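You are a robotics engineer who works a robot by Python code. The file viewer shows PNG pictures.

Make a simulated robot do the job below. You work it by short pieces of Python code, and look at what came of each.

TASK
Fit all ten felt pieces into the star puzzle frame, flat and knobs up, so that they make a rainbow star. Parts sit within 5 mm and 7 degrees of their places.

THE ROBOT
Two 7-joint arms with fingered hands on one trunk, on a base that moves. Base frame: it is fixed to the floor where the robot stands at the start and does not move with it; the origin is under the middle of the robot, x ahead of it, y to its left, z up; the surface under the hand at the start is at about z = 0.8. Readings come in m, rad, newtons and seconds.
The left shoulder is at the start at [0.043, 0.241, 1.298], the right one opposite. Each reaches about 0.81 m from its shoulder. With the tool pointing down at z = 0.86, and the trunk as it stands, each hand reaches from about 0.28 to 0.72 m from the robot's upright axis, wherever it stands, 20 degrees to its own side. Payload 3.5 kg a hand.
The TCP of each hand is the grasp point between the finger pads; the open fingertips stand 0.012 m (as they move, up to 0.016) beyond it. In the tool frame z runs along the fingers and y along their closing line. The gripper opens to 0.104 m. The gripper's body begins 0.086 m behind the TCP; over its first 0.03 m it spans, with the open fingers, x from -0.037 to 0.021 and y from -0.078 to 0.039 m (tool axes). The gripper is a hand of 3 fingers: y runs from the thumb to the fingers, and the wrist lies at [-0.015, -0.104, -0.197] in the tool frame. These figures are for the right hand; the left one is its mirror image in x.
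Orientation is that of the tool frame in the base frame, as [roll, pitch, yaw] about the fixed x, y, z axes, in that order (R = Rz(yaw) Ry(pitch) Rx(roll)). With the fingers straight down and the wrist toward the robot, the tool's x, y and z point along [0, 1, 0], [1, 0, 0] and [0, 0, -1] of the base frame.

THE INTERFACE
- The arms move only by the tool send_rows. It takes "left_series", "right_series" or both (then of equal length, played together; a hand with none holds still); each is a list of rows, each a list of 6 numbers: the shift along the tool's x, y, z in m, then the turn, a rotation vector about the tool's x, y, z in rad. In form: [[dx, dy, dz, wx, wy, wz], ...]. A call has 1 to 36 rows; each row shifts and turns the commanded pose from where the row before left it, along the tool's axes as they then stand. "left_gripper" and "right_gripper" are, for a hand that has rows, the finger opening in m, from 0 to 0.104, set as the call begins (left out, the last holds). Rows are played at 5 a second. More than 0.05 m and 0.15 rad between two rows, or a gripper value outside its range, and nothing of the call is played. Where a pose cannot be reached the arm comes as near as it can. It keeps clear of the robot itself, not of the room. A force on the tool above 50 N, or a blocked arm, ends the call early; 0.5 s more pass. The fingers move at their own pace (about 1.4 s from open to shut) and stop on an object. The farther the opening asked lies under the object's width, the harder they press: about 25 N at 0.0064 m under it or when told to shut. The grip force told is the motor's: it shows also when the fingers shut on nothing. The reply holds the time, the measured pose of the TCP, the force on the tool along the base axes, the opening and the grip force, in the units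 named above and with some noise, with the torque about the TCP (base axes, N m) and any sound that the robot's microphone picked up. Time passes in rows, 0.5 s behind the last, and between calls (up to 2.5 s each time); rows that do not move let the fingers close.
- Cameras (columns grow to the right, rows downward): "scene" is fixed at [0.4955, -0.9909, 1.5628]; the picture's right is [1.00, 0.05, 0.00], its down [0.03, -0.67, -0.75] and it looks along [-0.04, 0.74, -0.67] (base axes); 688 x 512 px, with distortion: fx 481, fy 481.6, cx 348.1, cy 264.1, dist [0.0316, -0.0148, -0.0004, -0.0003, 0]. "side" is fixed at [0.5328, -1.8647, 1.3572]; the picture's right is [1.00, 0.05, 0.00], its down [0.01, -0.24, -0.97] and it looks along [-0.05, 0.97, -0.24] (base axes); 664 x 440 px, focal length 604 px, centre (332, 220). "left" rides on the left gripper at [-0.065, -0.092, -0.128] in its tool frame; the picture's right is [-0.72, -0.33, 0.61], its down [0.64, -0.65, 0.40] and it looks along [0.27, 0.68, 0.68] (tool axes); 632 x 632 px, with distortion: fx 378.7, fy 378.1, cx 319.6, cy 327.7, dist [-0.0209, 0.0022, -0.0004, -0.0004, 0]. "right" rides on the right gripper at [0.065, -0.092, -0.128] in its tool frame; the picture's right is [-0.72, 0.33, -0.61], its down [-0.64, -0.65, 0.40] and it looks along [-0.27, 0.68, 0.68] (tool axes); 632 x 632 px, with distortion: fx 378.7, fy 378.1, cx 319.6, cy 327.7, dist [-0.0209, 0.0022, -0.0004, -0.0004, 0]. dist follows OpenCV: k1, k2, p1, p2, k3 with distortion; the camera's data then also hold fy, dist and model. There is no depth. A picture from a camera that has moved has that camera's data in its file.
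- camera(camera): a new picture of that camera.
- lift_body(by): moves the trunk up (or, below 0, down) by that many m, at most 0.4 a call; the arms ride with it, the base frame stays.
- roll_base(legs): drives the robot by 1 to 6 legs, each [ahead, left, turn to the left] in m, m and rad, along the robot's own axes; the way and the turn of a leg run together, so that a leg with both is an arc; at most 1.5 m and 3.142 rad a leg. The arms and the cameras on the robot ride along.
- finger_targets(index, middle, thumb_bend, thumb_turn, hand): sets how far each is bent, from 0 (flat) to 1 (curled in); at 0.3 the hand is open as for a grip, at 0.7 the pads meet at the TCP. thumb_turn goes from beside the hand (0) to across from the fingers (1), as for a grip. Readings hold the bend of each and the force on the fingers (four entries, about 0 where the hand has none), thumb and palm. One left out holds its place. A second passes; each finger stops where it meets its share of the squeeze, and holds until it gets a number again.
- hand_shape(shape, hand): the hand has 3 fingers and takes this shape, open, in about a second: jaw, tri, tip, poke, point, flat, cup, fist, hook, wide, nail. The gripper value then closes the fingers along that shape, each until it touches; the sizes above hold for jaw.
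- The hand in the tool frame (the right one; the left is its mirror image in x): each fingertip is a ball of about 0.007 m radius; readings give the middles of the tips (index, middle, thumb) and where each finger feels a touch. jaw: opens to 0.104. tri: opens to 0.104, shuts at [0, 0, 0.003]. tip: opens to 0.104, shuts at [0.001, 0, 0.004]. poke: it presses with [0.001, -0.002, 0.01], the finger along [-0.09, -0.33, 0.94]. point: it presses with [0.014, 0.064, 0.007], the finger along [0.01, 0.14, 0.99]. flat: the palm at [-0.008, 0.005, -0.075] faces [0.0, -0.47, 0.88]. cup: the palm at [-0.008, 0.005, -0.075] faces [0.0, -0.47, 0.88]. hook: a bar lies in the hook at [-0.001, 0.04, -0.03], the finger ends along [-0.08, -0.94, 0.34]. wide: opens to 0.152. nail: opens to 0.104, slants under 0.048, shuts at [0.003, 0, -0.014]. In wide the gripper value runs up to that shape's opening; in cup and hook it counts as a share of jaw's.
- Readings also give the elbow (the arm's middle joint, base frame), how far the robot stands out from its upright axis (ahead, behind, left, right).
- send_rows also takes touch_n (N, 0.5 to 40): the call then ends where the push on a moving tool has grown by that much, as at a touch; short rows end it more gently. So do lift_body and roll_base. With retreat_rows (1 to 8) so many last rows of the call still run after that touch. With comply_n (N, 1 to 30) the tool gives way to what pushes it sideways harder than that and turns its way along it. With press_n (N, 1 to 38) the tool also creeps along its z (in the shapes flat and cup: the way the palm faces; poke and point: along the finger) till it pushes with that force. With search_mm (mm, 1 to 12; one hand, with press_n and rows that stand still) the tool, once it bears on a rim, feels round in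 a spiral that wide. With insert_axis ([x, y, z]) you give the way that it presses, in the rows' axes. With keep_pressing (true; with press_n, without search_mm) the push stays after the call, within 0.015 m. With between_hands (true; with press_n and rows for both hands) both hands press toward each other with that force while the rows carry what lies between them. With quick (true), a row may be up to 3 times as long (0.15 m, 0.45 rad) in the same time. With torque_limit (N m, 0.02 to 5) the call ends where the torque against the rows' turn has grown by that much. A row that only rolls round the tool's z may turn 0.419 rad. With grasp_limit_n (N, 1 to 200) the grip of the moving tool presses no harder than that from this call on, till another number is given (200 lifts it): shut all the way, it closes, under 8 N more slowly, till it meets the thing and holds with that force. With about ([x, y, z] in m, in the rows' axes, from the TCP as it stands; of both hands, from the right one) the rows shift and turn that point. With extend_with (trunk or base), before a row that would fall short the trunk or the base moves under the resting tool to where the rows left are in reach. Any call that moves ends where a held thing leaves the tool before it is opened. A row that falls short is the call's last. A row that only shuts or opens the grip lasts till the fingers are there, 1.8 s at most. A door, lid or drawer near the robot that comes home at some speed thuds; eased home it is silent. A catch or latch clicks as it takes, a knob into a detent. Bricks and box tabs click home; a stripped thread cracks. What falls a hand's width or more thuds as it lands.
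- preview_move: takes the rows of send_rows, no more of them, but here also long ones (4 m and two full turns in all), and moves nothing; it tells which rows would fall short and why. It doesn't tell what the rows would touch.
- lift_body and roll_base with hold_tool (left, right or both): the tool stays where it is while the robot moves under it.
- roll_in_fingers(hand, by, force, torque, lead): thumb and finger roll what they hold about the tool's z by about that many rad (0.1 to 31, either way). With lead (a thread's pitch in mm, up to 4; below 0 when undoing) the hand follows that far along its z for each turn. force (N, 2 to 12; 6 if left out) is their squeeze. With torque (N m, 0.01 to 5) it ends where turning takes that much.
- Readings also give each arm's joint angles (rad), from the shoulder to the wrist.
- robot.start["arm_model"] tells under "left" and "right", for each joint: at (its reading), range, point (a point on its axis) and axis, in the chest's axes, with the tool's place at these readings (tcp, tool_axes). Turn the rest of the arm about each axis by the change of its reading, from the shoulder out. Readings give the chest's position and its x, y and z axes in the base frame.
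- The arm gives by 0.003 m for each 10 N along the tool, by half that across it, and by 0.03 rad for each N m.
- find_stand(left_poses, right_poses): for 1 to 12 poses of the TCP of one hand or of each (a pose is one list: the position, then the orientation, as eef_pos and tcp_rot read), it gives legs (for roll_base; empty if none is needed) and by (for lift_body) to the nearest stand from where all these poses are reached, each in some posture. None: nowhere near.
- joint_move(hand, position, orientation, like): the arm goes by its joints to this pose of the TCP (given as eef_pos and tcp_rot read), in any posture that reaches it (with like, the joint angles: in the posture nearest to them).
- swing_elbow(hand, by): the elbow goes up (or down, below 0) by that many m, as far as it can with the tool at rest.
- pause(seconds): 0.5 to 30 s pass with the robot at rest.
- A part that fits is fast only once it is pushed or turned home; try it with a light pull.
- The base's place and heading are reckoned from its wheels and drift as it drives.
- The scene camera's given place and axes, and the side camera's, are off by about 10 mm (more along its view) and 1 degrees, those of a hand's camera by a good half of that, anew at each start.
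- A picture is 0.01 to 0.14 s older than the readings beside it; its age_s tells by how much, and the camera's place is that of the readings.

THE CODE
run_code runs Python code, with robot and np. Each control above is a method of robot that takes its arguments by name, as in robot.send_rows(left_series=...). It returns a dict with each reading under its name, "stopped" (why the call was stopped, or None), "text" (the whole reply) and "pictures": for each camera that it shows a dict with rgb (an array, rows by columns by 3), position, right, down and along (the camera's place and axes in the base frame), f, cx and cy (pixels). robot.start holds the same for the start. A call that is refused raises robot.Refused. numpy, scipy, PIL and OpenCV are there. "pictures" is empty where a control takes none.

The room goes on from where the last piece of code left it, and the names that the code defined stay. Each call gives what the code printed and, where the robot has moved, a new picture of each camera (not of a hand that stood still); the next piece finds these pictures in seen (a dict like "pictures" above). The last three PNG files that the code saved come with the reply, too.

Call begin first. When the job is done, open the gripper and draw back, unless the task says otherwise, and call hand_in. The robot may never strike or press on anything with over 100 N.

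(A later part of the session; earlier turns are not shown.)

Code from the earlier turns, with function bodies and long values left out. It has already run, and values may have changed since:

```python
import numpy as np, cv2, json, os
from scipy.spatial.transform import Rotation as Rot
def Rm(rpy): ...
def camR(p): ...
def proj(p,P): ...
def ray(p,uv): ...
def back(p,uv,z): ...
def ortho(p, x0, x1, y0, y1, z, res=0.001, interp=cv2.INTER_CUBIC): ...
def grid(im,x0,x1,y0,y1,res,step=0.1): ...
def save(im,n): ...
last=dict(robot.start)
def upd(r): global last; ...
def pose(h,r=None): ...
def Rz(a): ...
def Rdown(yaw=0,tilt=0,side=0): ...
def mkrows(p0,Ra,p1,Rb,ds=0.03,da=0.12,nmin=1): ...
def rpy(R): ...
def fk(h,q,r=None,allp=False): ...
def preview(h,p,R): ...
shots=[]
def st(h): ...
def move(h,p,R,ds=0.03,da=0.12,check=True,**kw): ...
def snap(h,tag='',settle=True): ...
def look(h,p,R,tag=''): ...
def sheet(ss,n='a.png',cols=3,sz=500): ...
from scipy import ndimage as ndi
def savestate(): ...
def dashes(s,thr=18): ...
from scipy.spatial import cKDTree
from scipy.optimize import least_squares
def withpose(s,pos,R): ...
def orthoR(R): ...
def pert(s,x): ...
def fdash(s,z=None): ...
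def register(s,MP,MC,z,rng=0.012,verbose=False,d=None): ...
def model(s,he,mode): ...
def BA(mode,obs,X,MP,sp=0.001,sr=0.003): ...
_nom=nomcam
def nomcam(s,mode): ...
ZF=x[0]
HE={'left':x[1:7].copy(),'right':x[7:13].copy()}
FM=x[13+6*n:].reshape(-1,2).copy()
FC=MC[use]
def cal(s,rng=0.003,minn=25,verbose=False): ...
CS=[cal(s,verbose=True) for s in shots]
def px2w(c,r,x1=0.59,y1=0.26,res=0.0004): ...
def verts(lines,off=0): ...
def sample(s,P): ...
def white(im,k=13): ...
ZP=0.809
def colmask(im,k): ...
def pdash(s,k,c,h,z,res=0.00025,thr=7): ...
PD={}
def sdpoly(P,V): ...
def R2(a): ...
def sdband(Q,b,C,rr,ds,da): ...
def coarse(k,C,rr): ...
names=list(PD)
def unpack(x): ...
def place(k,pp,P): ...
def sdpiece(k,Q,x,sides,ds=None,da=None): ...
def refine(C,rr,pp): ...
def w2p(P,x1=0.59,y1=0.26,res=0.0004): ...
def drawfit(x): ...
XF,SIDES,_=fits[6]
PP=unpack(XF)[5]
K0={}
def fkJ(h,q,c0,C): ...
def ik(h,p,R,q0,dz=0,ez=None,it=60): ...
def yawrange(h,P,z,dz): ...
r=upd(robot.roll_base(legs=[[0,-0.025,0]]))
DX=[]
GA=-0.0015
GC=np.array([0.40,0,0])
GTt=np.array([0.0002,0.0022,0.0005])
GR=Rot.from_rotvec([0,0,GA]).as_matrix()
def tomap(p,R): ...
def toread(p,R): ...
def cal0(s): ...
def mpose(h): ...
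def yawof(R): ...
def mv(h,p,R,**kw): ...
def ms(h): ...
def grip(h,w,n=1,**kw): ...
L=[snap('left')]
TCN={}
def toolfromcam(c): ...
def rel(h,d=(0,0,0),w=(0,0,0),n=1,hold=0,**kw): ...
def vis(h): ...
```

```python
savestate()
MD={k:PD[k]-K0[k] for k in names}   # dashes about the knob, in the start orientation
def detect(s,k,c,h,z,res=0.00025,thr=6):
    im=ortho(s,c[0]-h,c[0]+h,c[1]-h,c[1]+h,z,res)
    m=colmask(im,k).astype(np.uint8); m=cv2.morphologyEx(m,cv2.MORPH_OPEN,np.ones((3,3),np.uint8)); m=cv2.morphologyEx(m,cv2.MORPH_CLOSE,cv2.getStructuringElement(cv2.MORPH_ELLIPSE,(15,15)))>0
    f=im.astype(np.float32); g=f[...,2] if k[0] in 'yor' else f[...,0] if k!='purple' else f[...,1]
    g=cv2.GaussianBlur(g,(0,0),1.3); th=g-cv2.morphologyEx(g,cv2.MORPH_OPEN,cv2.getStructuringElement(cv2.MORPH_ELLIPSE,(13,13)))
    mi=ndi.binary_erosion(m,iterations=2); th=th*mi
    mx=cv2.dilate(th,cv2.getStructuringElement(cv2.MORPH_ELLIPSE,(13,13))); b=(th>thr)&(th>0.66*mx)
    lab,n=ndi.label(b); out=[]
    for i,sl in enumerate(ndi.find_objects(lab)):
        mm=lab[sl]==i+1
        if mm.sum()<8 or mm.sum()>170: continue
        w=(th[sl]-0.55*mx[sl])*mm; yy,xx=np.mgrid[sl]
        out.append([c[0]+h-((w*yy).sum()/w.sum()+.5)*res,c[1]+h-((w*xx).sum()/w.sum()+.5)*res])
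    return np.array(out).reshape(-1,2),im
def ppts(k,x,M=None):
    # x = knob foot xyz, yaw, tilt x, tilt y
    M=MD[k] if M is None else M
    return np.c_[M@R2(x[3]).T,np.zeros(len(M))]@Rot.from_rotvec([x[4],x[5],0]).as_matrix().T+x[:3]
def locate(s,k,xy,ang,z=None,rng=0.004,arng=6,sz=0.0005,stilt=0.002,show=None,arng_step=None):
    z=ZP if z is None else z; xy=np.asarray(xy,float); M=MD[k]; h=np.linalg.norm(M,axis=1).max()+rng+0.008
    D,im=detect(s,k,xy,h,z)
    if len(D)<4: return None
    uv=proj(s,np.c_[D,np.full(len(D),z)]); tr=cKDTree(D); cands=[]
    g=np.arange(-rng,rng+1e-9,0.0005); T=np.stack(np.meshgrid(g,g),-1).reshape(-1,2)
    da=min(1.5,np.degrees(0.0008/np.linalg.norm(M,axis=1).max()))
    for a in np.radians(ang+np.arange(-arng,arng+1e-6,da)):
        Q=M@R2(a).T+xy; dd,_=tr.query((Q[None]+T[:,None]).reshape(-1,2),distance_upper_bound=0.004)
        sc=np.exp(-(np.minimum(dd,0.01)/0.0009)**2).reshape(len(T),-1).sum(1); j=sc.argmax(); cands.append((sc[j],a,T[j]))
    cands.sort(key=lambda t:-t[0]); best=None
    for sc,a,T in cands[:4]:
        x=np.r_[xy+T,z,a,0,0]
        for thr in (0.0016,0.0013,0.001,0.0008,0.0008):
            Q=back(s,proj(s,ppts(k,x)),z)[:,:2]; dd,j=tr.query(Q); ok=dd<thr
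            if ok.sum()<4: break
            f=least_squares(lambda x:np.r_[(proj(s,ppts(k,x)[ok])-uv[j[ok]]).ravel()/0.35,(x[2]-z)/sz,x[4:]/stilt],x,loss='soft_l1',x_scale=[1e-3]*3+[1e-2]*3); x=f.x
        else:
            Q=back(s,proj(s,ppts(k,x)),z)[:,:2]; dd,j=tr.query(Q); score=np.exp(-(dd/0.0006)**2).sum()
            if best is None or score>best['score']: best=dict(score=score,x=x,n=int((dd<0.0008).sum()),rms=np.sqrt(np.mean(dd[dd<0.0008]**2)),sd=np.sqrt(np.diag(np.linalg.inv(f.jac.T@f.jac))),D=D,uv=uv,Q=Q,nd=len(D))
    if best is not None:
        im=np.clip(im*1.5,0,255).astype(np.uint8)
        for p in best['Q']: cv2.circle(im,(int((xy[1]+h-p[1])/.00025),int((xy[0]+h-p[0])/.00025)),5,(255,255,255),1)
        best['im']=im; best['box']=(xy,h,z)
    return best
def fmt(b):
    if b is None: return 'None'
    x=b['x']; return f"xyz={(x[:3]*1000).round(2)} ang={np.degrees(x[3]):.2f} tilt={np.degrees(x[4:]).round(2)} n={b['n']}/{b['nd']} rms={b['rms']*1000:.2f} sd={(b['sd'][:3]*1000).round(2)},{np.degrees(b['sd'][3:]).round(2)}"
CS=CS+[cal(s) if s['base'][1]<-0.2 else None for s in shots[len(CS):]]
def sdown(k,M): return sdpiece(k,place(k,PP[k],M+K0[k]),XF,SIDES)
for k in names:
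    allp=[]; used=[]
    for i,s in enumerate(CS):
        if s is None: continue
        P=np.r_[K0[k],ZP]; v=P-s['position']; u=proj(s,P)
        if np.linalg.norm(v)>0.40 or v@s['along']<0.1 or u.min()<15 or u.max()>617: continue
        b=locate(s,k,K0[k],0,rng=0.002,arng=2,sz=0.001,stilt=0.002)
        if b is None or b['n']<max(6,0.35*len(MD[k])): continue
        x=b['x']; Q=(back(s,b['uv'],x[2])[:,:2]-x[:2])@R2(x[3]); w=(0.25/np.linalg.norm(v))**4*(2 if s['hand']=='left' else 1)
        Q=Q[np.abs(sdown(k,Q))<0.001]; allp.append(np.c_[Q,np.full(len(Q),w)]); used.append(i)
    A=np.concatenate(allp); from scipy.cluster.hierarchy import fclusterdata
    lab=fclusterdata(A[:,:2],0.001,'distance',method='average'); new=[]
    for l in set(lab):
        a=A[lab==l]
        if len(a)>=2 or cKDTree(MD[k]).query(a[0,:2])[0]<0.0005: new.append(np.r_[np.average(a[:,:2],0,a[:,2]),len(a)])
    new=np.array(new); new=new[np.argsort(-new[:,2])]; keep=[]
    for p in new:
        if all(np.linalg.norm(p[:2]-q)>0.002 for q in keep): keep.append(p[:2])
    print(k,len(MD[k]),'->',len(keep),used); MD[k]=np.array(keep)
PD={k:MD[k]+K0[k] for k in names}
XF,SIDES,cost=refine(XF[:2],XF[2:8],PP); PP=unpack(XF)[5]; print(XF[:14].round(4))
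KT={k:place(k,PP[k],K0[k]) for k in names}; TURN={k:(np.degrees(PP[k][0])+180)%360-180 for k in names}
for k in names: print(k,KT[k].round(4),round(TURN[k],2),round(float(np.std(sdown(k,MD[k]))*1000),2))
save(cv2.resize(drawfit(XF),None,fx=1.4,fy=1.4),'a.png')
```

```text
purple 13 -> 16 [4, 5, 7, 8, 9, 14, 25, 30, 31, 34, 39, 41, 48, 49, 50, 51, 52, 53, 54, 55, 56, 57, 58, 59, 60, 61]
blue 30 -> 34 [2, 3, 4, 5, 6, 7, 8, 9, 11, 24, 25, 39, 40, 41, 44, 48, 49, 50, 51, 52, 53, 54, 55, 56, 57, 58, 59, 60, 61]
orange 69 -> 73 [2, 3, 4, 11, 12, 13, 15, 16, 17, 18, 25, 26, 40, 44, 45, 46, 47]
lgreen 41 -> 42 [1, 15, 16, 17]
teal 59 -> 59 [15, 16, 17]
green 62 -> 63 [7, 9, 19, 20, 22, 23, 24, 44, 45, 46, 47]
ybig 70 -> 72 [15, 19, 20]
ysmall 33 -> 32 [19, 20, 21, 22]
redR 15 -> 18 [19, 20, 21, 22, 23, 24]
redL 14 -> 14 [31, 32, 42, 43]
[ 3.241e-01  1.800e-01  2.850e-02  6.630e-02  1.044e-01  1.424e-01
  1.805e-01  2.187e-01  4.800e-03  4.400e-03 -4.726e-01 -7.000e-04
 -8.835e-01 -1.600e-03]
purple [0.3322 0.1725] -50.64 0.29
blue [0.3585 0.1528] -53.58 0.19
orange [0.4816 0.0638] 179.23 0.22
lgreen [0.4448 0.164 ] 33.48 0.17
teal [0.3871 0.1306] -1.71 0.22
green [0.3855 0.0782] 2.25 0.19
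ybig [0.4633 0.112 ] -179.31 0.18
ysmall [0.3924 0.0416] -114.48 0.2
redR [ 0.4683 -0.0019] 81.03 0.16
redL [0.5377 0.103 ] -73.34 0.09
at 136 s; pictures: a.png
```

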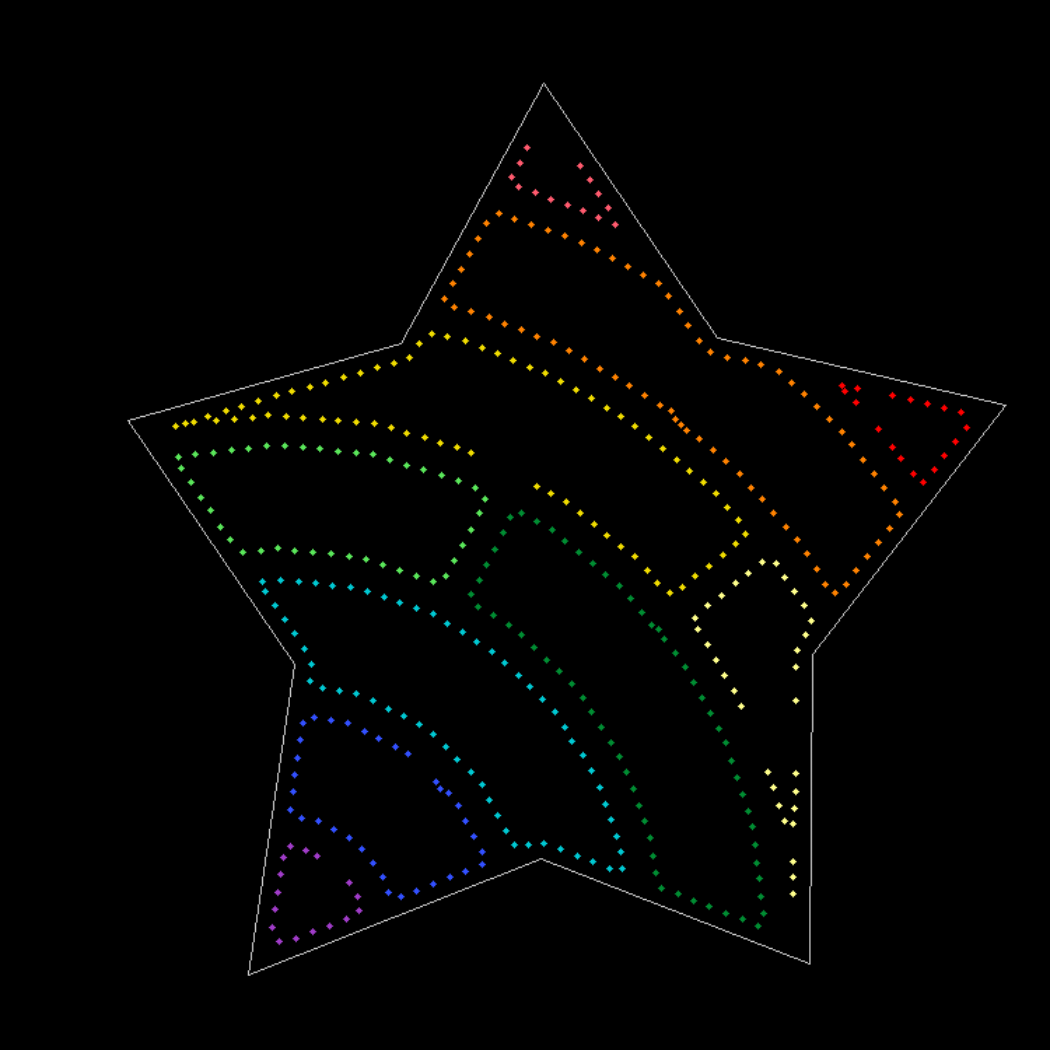

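```python
CUR={k:[K0[k].copy(),0.0] for k in names}   # knob xy, turn so far (deg)
GOFF={'left':np.array([0.0,0.0013]),'right':np.array([0.0,0.0013])}  # knob place in tool x,y
ZG=0.8220
def see(h,k,xy,ang,z=None,**kw):
    s=snap(h,k); c=cal(s); b=locate(c,k,xy,ang,z,**kw); p,R=toolfromcam(c)
    return c,b,p,R
def roterr(R,Rt): return Rot.from_matrix(Rt@R.T).as_rotvec()
def approach(h,k,yaw,zs=(0.850,0.832),w=0.028,rng=0.005):
    xy,ang=CUR[k]; Rt=Rdown(yaw); off=(Rt@np.r_[GOFF[h],0])[:2]
    mv(h,np.r_[xy-off,0.875],Rt,**{h+'_gripper':w}); upd(robot.pause(seconds=0.5))
    mv(h,np.r_[xy-off,zs[0]],Rt,ds=0.012)
    for z in list(zs[1:])+[ZG]:
        c,b,p,R=see(h,k,xy,ang,rng=rng); print('  see',fmt(b),'tool',(p*1000).round(1),'nfit',c['nfit'])
        if b is None or b['n']<5: raise RuntimeError('not located')
        xy=b['x'][:2]; ang=np.degrees(b['x'][3]); CUR[k]=[xy,ang]; rng=0.003
        d=np.r_[xy-off,z]-p; r=rel(h,d,roterr(R,Rt),n=max(2,int(np.linalg.norm(d)/0.005)),touch_n=5)
        if r['stopped']: break
    c,b,p,R=see(h,k,xy,ang,rng=0.003); print('  see',fmt(b),'tool',(p*1000).round(1),'knob in tool',(R.T@(b['x'][:3]-p)*1000).round(1)); print(ms(h))
    return c,b,p,R
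def crop(s,n='b.png',box=(200,280,480,560),f=3):
    save(cv2.resize(s['rgb'][box[1]:box[3],box[0]:box[2]],None,fx=f,fy=f,interpolation=cv2.INTER_CUBIC),n)
mv('left',[0.44,0.08,0.89],Rdown(20))
c,b,p,R=approach('left','orange',-45)
save(b['im'],'a.png'); crop(c)
```

```text
see xyz=[ 475.89 -188.2   809.24] ang=0.09 tilt=[-0.06  0.02] n=50/61 rms=0.23 sd=[0.07 0.04 0.12],[0.06 0.1  0.11] tool [ 476.1 -186.7  850.9] nfit 0
  see xyz=[ 475.74 -188.1   809.4 ] ang=0.12 tilt=[-0.02  0.01] n=43/51 rms=0.28 sd=[0.07 0.04 0.12],[0.06 0.09 0.1 ] tool [ 475.5 -188.5  833.1] nfit 0
  see xyz=[ 475.45 -187.39  809.53] ang=0.15 tilt=[ 0.02 -0.02] n=41/49 rms=0.31 sd=[0.1  0.06 0.16],[0.08 0.09 0.1 ] tool [ 474.4 -185.5  821.9] knob in tool [-0.6  2.2 12.4]
left p=[ 474.1 -186.1  821.2] yaw=-44.94 z-axis=[-0.003  0.007] F=[0.4, -0.9, -0.8] w=0.0283 g=0.0 el=[0.3  0.15 1.03] q=[ 1.1   0.5  -1.38  1.8   0.71 -1.01  0.55]
at 145 s; pictures: scene, left, side, a.png, b.png
```

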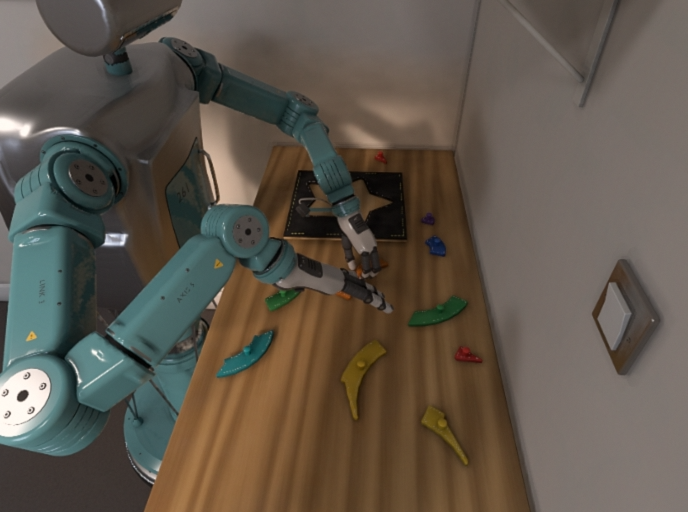

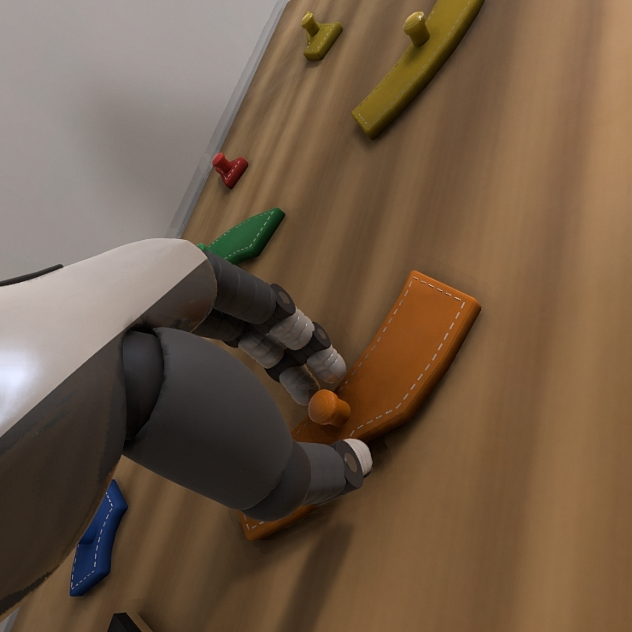

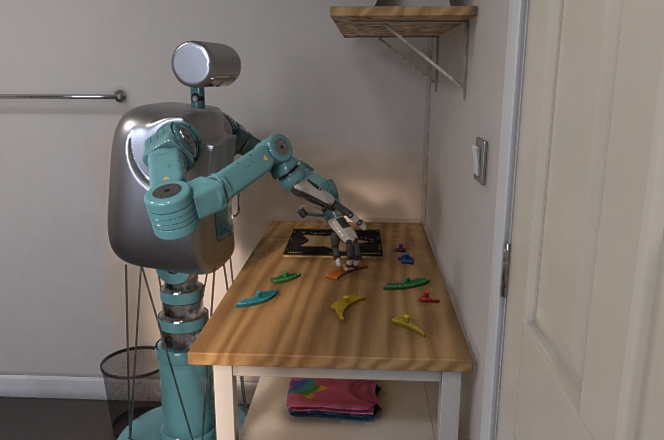

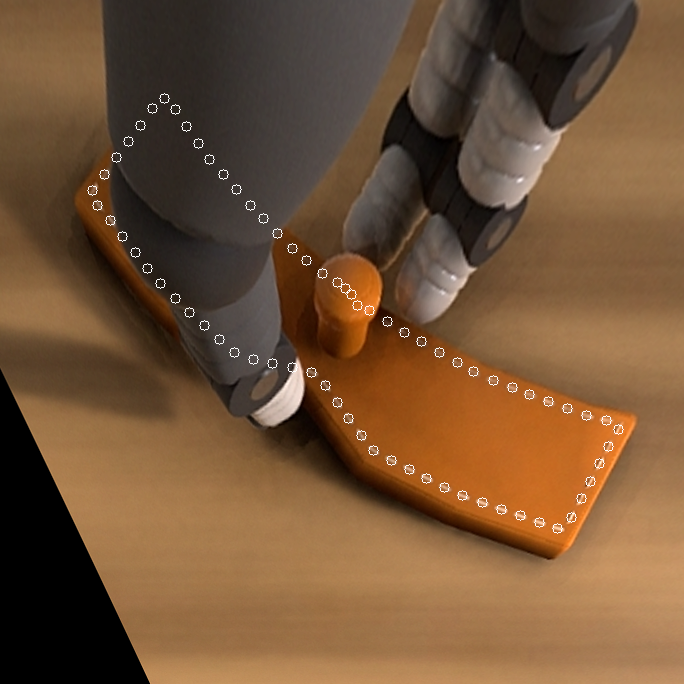

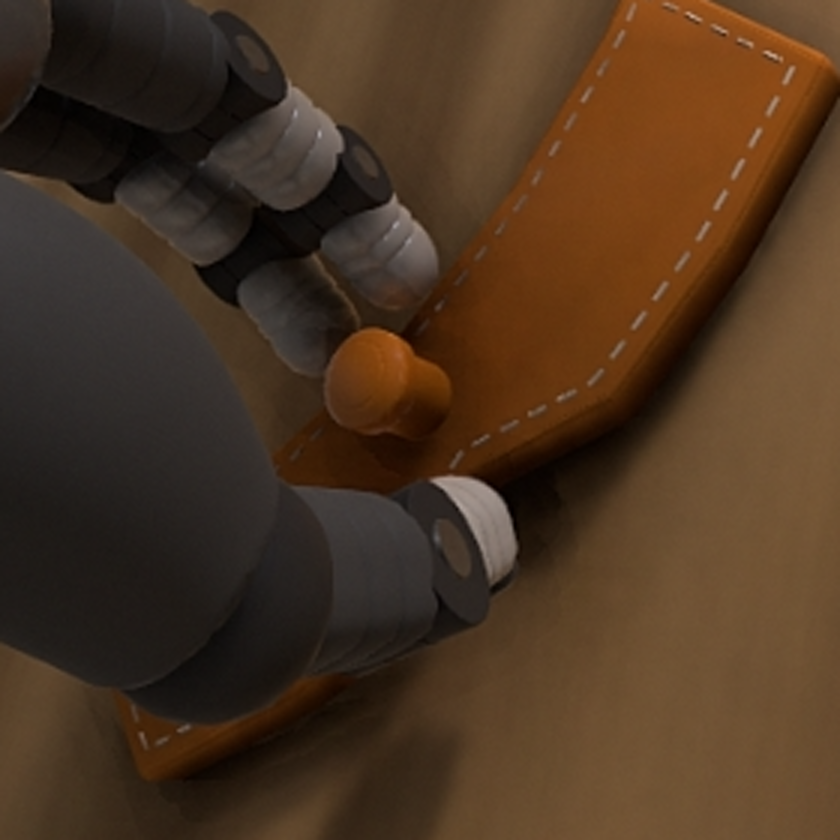

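```python
def inhand(b,p,R):
    x=b['x']; Rp=Rot.from_rotvec([x[4],x[5],0]).as_matrix()@Rot.from_rotvec([0,0,x[3]]).as_matrix()
    return R.T@(x[:3]-p),R.T@Rp
def predict(H,p,R):
    Rp=R@H[1]; return p+R@H[0],np.degrees(np.arctan2(Rp[1,0]-Rp[0,1],Rp[0,0]+Rp[1,1]))
def seeheld(h,k,H,rng=0.003,arng=5,sz=0.002,stilt=0.06,verbose=True):
    s=snap(h,k); c=cal(s); p,R=toolfromcam(c); q,a=predict(H,p,R)
    b=locate(c,k,q[:2],a,q[2],rng=rng,arng=arng,sz=sz,stilt=stilt)
    if b is None or b['n']<5: print('  held: not located',fmt(b)); return c,b,p,R,H
    H2=inhand(b,p,R)
    if verbose: print('  held',fmt(b),'| in tool',(H2[0]*1000).round(1),'rel yaw %.2f'%((np.degrees(b['x'][3])-yawof(R)+180)%360-180),'nfit',c['nfit'])
    return c,b,p,R,H2
H=inhand(b,p,R)
r=grip('left',0.0,n=3,grasp_limit_n=6); print(ms('left'),last['left_fingertips'],last['left_finger forces'])
c,b,p,R,H=seeheld('left','orange',H); crop(c,'a.png')
rel('left',(0,0,0.015),n=4); 
c,b,p,R,H=seeheld('left','orange',H); print(ms('left'),last['left_fingertips'],last['left_finger forces']); crop(c,'b.png'); save(b['im'],'c.png')
```

```text
left p=[ 474.1 -186.   821.2] yaw=-44.94 z-axis=[-0.003  0.007] F=[-0.6, 0.1, -0.4] w=0.0104 g=5.3 el=[0.3  0.15 1.03] q=[ 1.1   0.5  -1.38  1.8   0.71 -1.01  0.55] [[-0.0089, 0.0098, 0.0028], [0.0093, 0.0081, 0.0033], [-0.0006, -0.0114, 0.0027]] [1.6, 1.7, 0.1, 0.1, 3.3, 0.0]
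  held xyz=[ 473.6  -186.49  809.55] ang=-2.49 tilt=[0.25 0.42] n=44/55 rms=0.25 sd=[0.07 0.04 0.1 ],[0.07 0.15 0.22] | in tool [-1.4  0.2 12.4] rel yaw 42.49 nfit 0
  held xyz=[ 473.33 -186.91  825.05] ang=-4.72 tilt=[1.48 0.36] n=44/51 rms=0.26 sd=[0.07 0.04 0.11],[0.07 0.15 0.21] | in tool [-1.  -0.1 12.5] rel yaw 40.29 nfit 0
left p=[ 474.4 -186.8  838. ] yaw=-44.94 z-axis=[-0.003  0.007] F=[1.0, 0.4, -0.7] w=0.0104 g=5.9 el=[0.3  0.15 1.04] q=[ 1.12  0.5  -1.37  1.83  0.73 -1.05  0.56] [[-0.0073, 0.0096, 0.0029], [0.0093, 0.0081, 0.0033], [-0.0006, -0.0114, 0.0027]] [2.5, 1.7, 0.1, 0.0, 3.8, 0.0]
at 149 s; pictures: scene, left, side, a.png, b.png, c.png
```

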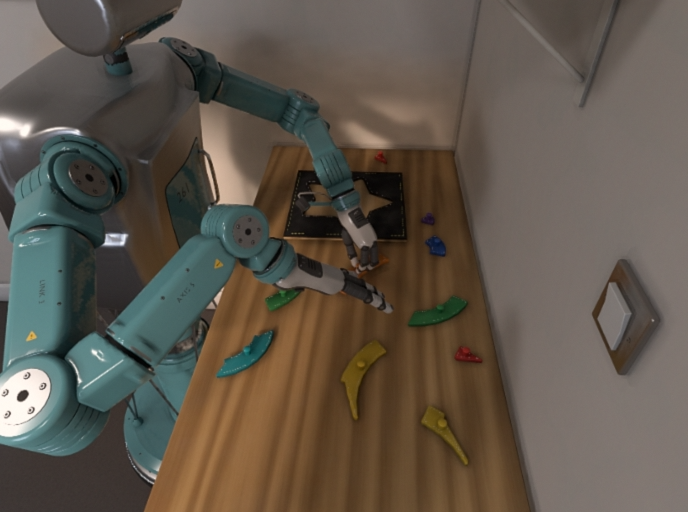

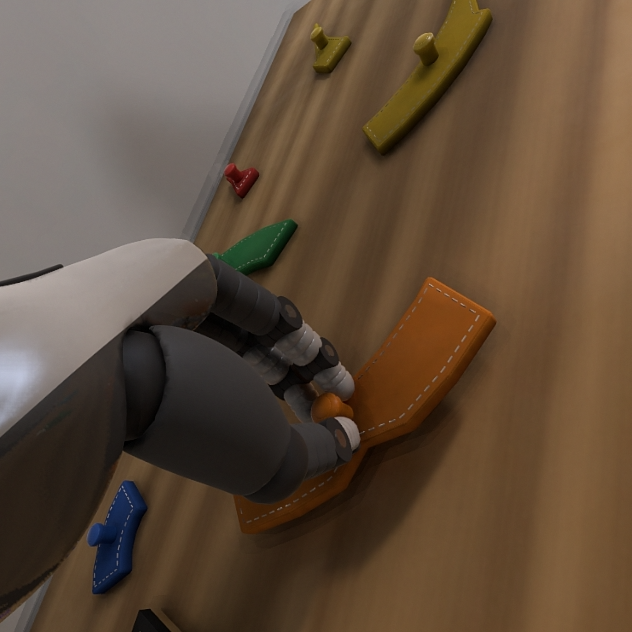

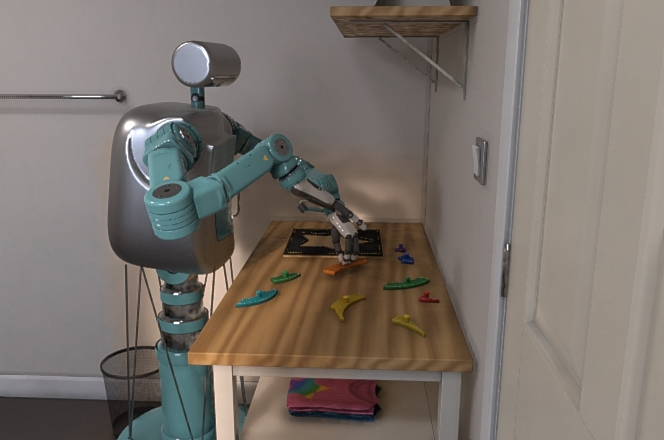

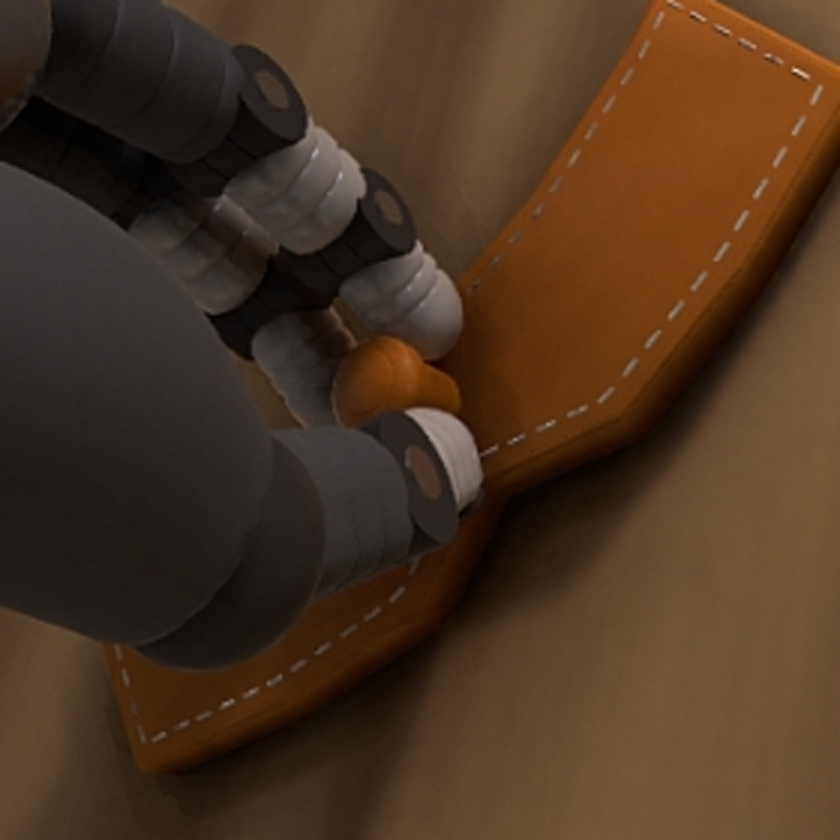

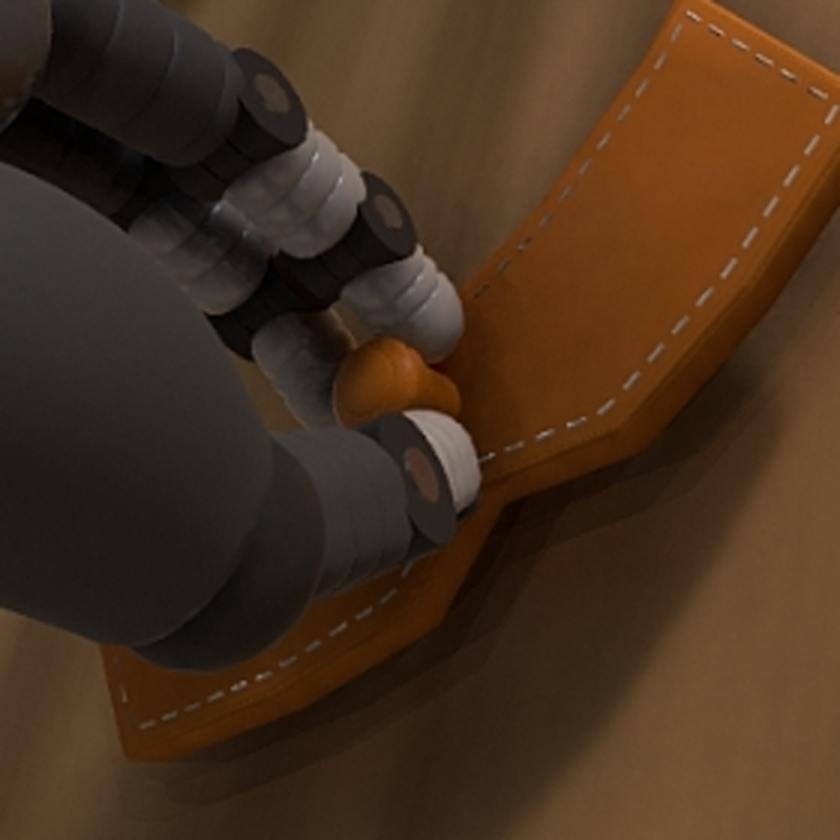

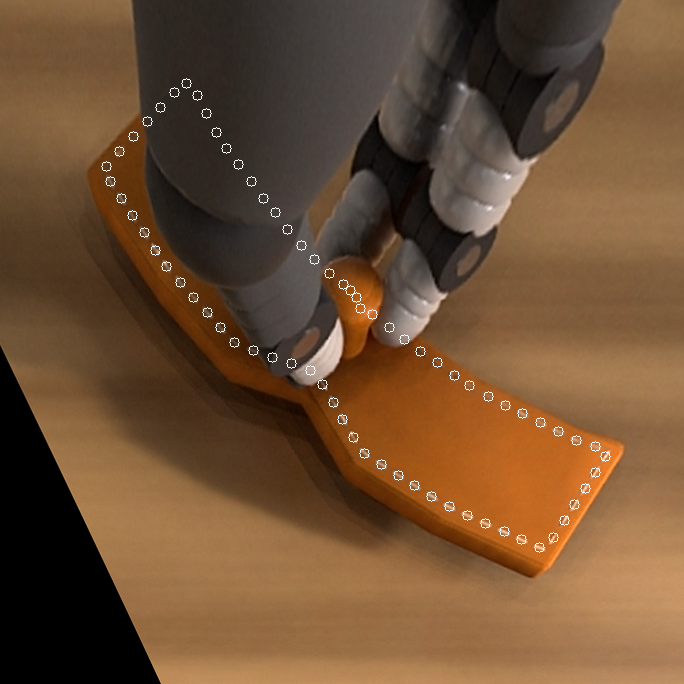

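```python
GOFF['left']=np.array([-0.001,0.0])
for i in range(2):
    upd(robot.pause(seconds=2)); c,b,p,R,H=seeheld('left','orange',H)
mv('left',[0.474,-0.187,0.85],Rdown(10),da=0.1); c,b,p,R,H=seeheld('left','orange',H)
mv('left',[0.474,-0.187,0.85],Rdown(65),da=0.1); c,b,p,R,H=seeheld('left','orange',H)
upd(robot.pause(seconds=2)); c,b,p,R,H=seeheld('left','orange',H)
print(ms('left'),last['left_fingertips'],last['left_finger forces'])
```

```text
held xyz=[ 473.26 -186.97  824.97] ang=-4.74 tilt=[1.49 0.38] n=44/51 rms=0.28 sd=[0.07 0.04 0.11],[0.07 0.15 0.21] | in tool [-1.  -0.2 12.4] rel yaw 40.28 nfit 0
  held xyz=[ 473.27 -186.99  824.94] ang=-4.72 tilt=[1.46 0.32] n=44/52 rms=0.28 sd=[0.07 0.04 0.11],[0.07 0.15 0.21] | in tool [-1.  -0.1 12.5] rel yaw 40.29 nfit 0
  held xyz=[ 474.74 -188.24  836.84] ang=50.24 tilt=[0.7  1.12] n=46/49 rms=0.24 sd=[0.06 0.05 0.1 ],[0.06 0.12 0.22] | in tool [-1.  -0.2 12.6] rel yaw 40.00 nfit 33
  held xyz=[ 474.76 -189.71  837.75] ang=104.63 tilt=[-0.94  1.29] n=45/51 rms=0.27 sd=[0.03 0.07 0.11],[0.07 0.25 0.11] | in tool [-1.1 -0.4 12.6] rel yaw 39.66 nfit 40
  held xyz=[ 475.4  -189.88  836.91] ang=103.27 tilt=[ 1.21 -2.58] n=47/51 rms=0.27 sd=[0.03 0.08 0.12],[0.07 0.27 0.12] | in tool [-1.8 -0.3 13.5] rel yaw 38.34 nfit 39
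left p=[ 472.6 -188.2  849.6] yaw=65.01 z-axis=[ 0.002 -0.002] F=[-0.3, -0.5, -0.1] w=0.0071 g=6.6 el=[ 0.35 -0.01  1.08] q=[ 1.35 -0.04 -1.61  1.37  0.85 -2.02  2.5 ] [[-0.0076, 0.009, 0.0024], [0.0084, 0.0086, 0.0044], [0.0001, -0.0126, 0.0027]] [2.8, 2.4, 0.0, 0.0, 3.3, 0.0]
at 162 s; pictures: scene, left, side
```

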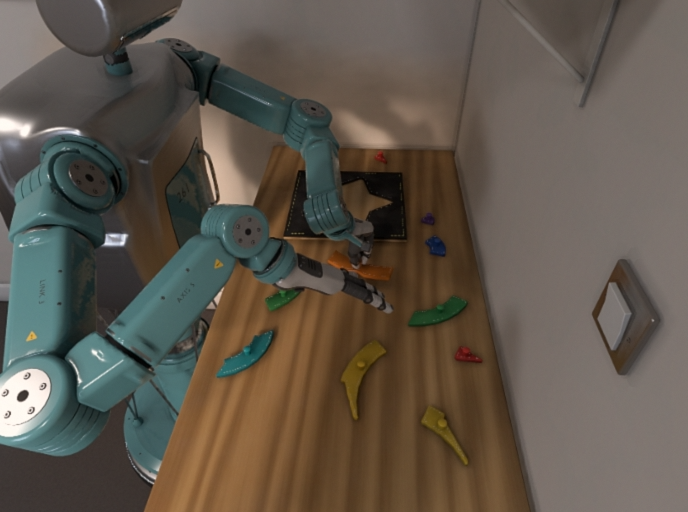

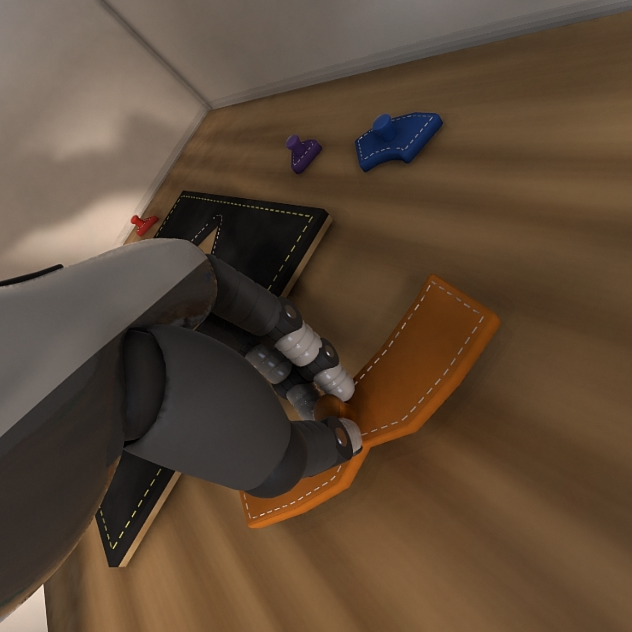

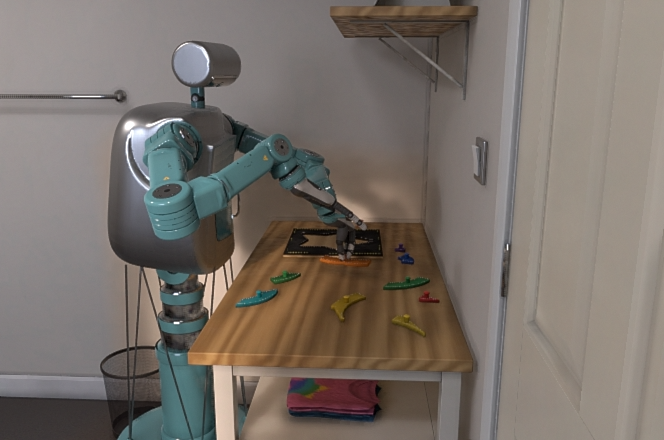

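```python
c,b,p,R,H=seeheld('left','orange',H); print(ms('left'),last['left_fingertips'],last['left_finger forces'])
rel('left',(0,0,-(b['x'][2]-ZP-0.006)),n=5); c,b,p,R,H=seeheld('left','orange',H); print(ms('left'),last['left_fingertips'],last['left_finger forces'])
r=rel('left',(0,0,-(b['x'][2]-ZP)),n=4,touch_n=3); c,b,p,R,H=seeheld('left','orange',H); print(ms('left'),last['left_fingertips'],last['left_finger forces'])
crop(c,'a.png')
```

```text
held xyz=[ 475.42 -190.09  837.19] ang=103.64 tilt=[-0.79 -1.55] n=45/52 rms=0.23 sd=[0.03 0.08 0.11],[0.07 0.26 0.11] | in tool [-1.8 -0.5 13.2] rel yaw 38.68 nfit 34
left p=[ 472.6 -188.2  849.6] yaw=65.01 z-axis=[ 0.002 -0.002] F=[-0.2, 0.3, 0.9] w=0.0088 g=6.6 el=[ 0.35 -0.01  1.08] q=[ 1.35 -0.04 -1.61  1.37  0.85 -2.02  2.5 ] [[-0.0076, 0.009, 0.0024], [0.0084, 0.0086, 0.0044], [-0.0003, -0.0119, 0.0024]] [2.9, 2.5, 0.0, 0.0, 3.6, 0.1]
  held xyz=[ 475.46 -189.2   815.54] ang=103.62 tilt=[-0.78 -1.57] n=43/56 rms=0.25 sd=[0.03 0.08 0.12],[0.07 0.29 0.12] | in tool [-1.8 -0.5 13.1] rel yaw 38.65 nfit 43
left p=[ 474.5 -186.9  828.6] yaw=65.01 z-axis=[ 0.002 -0.002] F=[-0.3, -0.6, -1.5] w=0.0088 g=6.1 el=[ 0.34 -0.01  1.07] q=[ 1.32 -0.04 -1.63  1.34  0.82 -1.97  2.49] [[-0.0076, 0.009, 0.0024], [0.0084, 0.0086, 0.0044], [-0.0003, -0.0119, 0.0024]] [2.9, 2.5, 0.0, 0.1, 3.6, 0.0]
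  held xyz=[ 475.18 -189.67  810.11] ang=109.27 tilt=[-0.43  0.96] n=47/62 rms=0.27 sd=[0.03 0.07 0.09],[0.06 0.23 0.1 ] | in tool [-1.6 -0.7 12.7] rel yaw 44.34 nfit 28
left p=[ 474.  -187.9  822.7] yaw=65.01 z-axis=[ 0.002 -0.002] F=[-0.6, -0.5, 0.4] w=0.011 g=6.0 el=[ 0.35 -0.01  1.07] q=[ 1.31 -0.05 -1.64  1.32  0.81 -1.96  2.49] [[-0.0081, 0.0105, 0.0029], [0.0083, 0.0087, 0.0036], [-0.0011, -0.0118, 0.0017]] [3.0, 1.9, 0.0, 0.0, 3.8, 0.1]
at 166 s; pictures: scene, left, side, a.png
```

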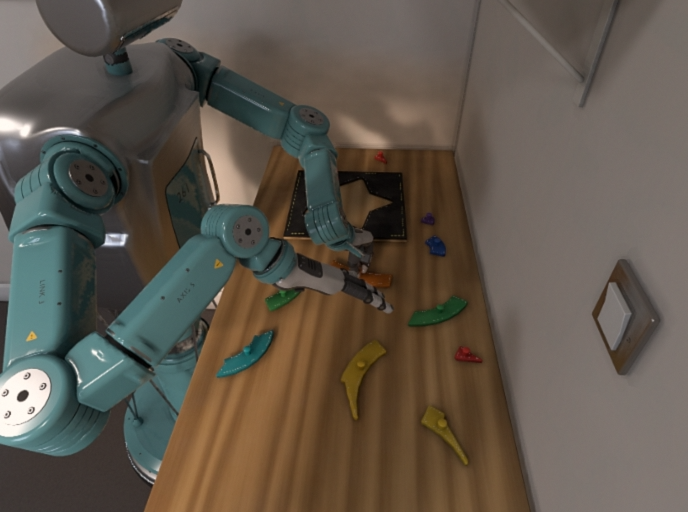

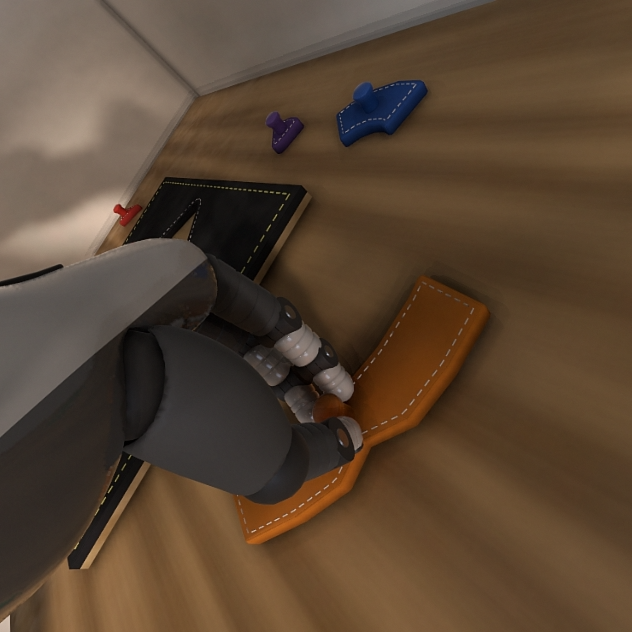

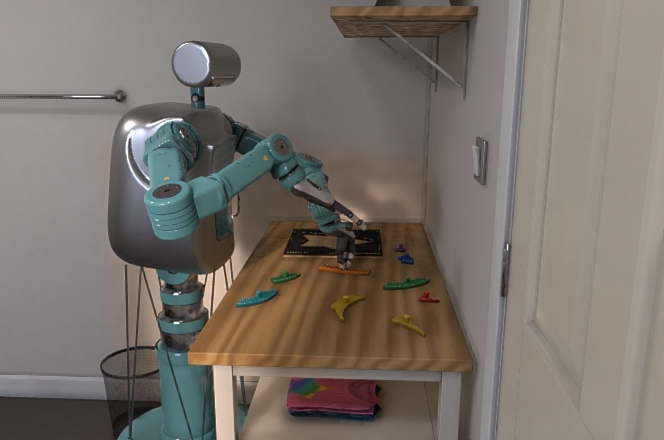

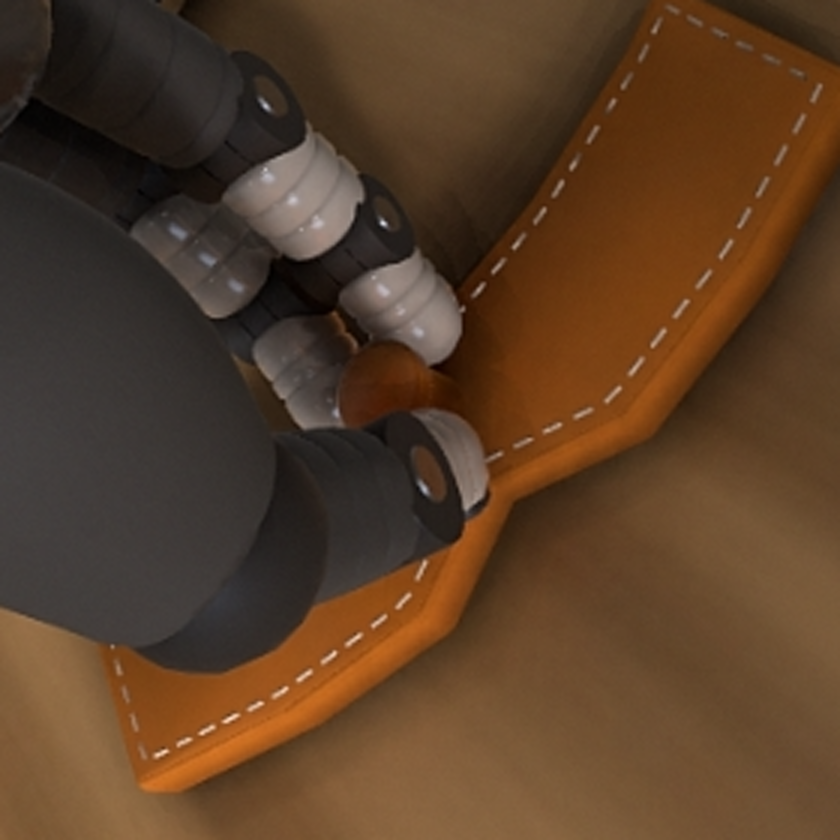

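```python
def fs(h): return f"   w={last[h+'_width']} g={last[h+'_grasp_force']} tips={(np.array(last[h+'_fingertips'])*1000).round(1).tolist()} ff={last[h+'_finger forces']} bend={last[h+'_bend']} t={last['time_s']}"
grip('left',0.0,n=3,grasp_limit_n=15); c,b,p,R,H=seeheld('left','orange',H,arng=10); print(fs('left'))
rel('left',(0,0,0.008),n=3); c,b,p,R,H=seeheld('left','orange',H,arng=10); print(fs('left'))
for i in range(5):
    upd(robot.pause(seconds=3)); c,b,p,R,H=seeheld('left','orange',H,arng=10); print(fs('left'))
```

```text
held xyz=[ 476.15 -188.99  809.9 ] ang=107.02 tilt=[-1.47  0.49] n=48/59 rms=0.28 sd=[0.03 0.07 0.1 ],[0.07 0.23 0.11] | in tool [-2.3 -0.1 12.8] rel yaw 42.09 nfit 31
   w=0.008 g=14.6 tips=[[-7.2, 10.0, 2.9], [7.6, 7.6, 2.9], [-0.5, -10.4, 2.4]] ff=[8.9, 8.5, 0.0, 0.0, 13.4, 0.0] bend=[0.69, 0.7, 0.67, 1.0] t=167.9
  held xyz=[ 475.78 -188.72  817.51] ang=106.09 tilt=[-2.25 -0.04] n=47/50 rms=0.25 sd=[0.03 0.07 0.11],[0.07 0.24 0.11] | in tool [-1.8  0.  12.9] rel yaw 41.10 nfit 31
   w=0.0077 g=15.0 tips=[[-7.2, 10.0, 2.9], [8.8, 8.5, 2.9], [0.1, -10.2, 2.3]] ff=[7.6, 6.7, 0.0, 0.1, 12.3, 0.1] bend=[0.69, 0.7, 0.67, 1.0] t=169.4
  held xyz=[ 475.32 -188.92  817.63] ang=105.96 tilt=[-2.27 -0.08] n=46/51 rms=0.23 sd=[0.03 0.07 0.11],[0.07 0.24 0.11] | in tool [-1.7  0.  12.9] rel yaw 41.08 nfit 31
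   w=0.0077 g=15.1 tips=[[-7.2, 10.0, 2.9], [8.8, 8.5, 2.9], [0.1, -10.2, 2.3]] ff=[7.5, 6.9, 0.0, 0.1, 12.4, 0.1] bend=[0.69, 0.7, 0.67, 1.0] t=172.9
  held xyz=[ 474.93 -188.97  817.31] ang=99.97 tilt=[-1.75 -0.85] n=46/51 rms=0.21 sd=[0.03 0.08 0.11],[0.07 0.24 0.12] | in tool [-1.2 -0.3 13.1] rel yaw 35.02 nfit 33
   w=0.007 g=14.8 tips=[[-9.2, 8.1, 2.7], [8.8, 8.5, 2.9], [0.8, -9.7, 1.2]] ff=[7.8, 6.3, 0.0, 0.0, 12.4, 0.0] bend=[0.7, 0.7, 0.67, 1.0] t=176.4
  held xyz=[ 475.22 -189.05  817.38] ang=103.88 tilt=[-1.45 -0.  ] n=46/48 rms=0.25 sd=[0.03 0.07 0.1 ],[0.06 0.24 0.11] | in tool [-1.6 -0.2 13.1] rel yaw 38.97 nfit 35
   w=0.0069 g=14.8 tips=[[-8.0, 9.1, 3.3], [8.8, 8.5, 2.9], [-0.5, -10.5, 2.9]] ff=[8.6, 5.5, 0.0, 0.0, 12.8, 0.0] bend=[0.69, 0.7, 0.67, 1.0] t=179.9
  held xyz=[ 475.45 -188.99  817.25] ang=103.94 tilt=[-1.34 -0.03] n=46/49 rms=0.27 sd=[0.03 0.08 0.11],[0.07 0.25 0.11] | in tool [-1.6 -0.2 13.1] rel yaw 38.97 nfit 35
   w=0.0069 g=15.0 tips=[[-8.0, 9.1, 3.3], [8.8, 8.5, 2.9], [-0.5, -10.5, 2.9]] ff=[8.7, 5.5, 0.0, 0.0, 12.8, 0.0] bend=[0.69, 0.7, 0.67, 1.0] t=183.5
  held xyz=[ 475.18 -189.06  817.17] ang=103.78 tilt=[-1.63  0.36] n=46/49 rms=0.25 sd=[0.03 0.07 0.11],[0.06 0.24 0.11] | in tool [-1.4 -0.3 13.2] rel yaw 38.82 nfit 35
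   w=0.0062 g=14.9 tips=[[-8.1, 8.8, 3.7], [8.8, 8.5, 2.9], [-0.5, -10.5, 2.9]] ff=[9.8, 7.4, 0.1, 0.0, 12.7, 0.0] bend=[0.68, 0.7, 0.67, 1.0] t=187.0
at 187 s; pictures: scene, left, side
```

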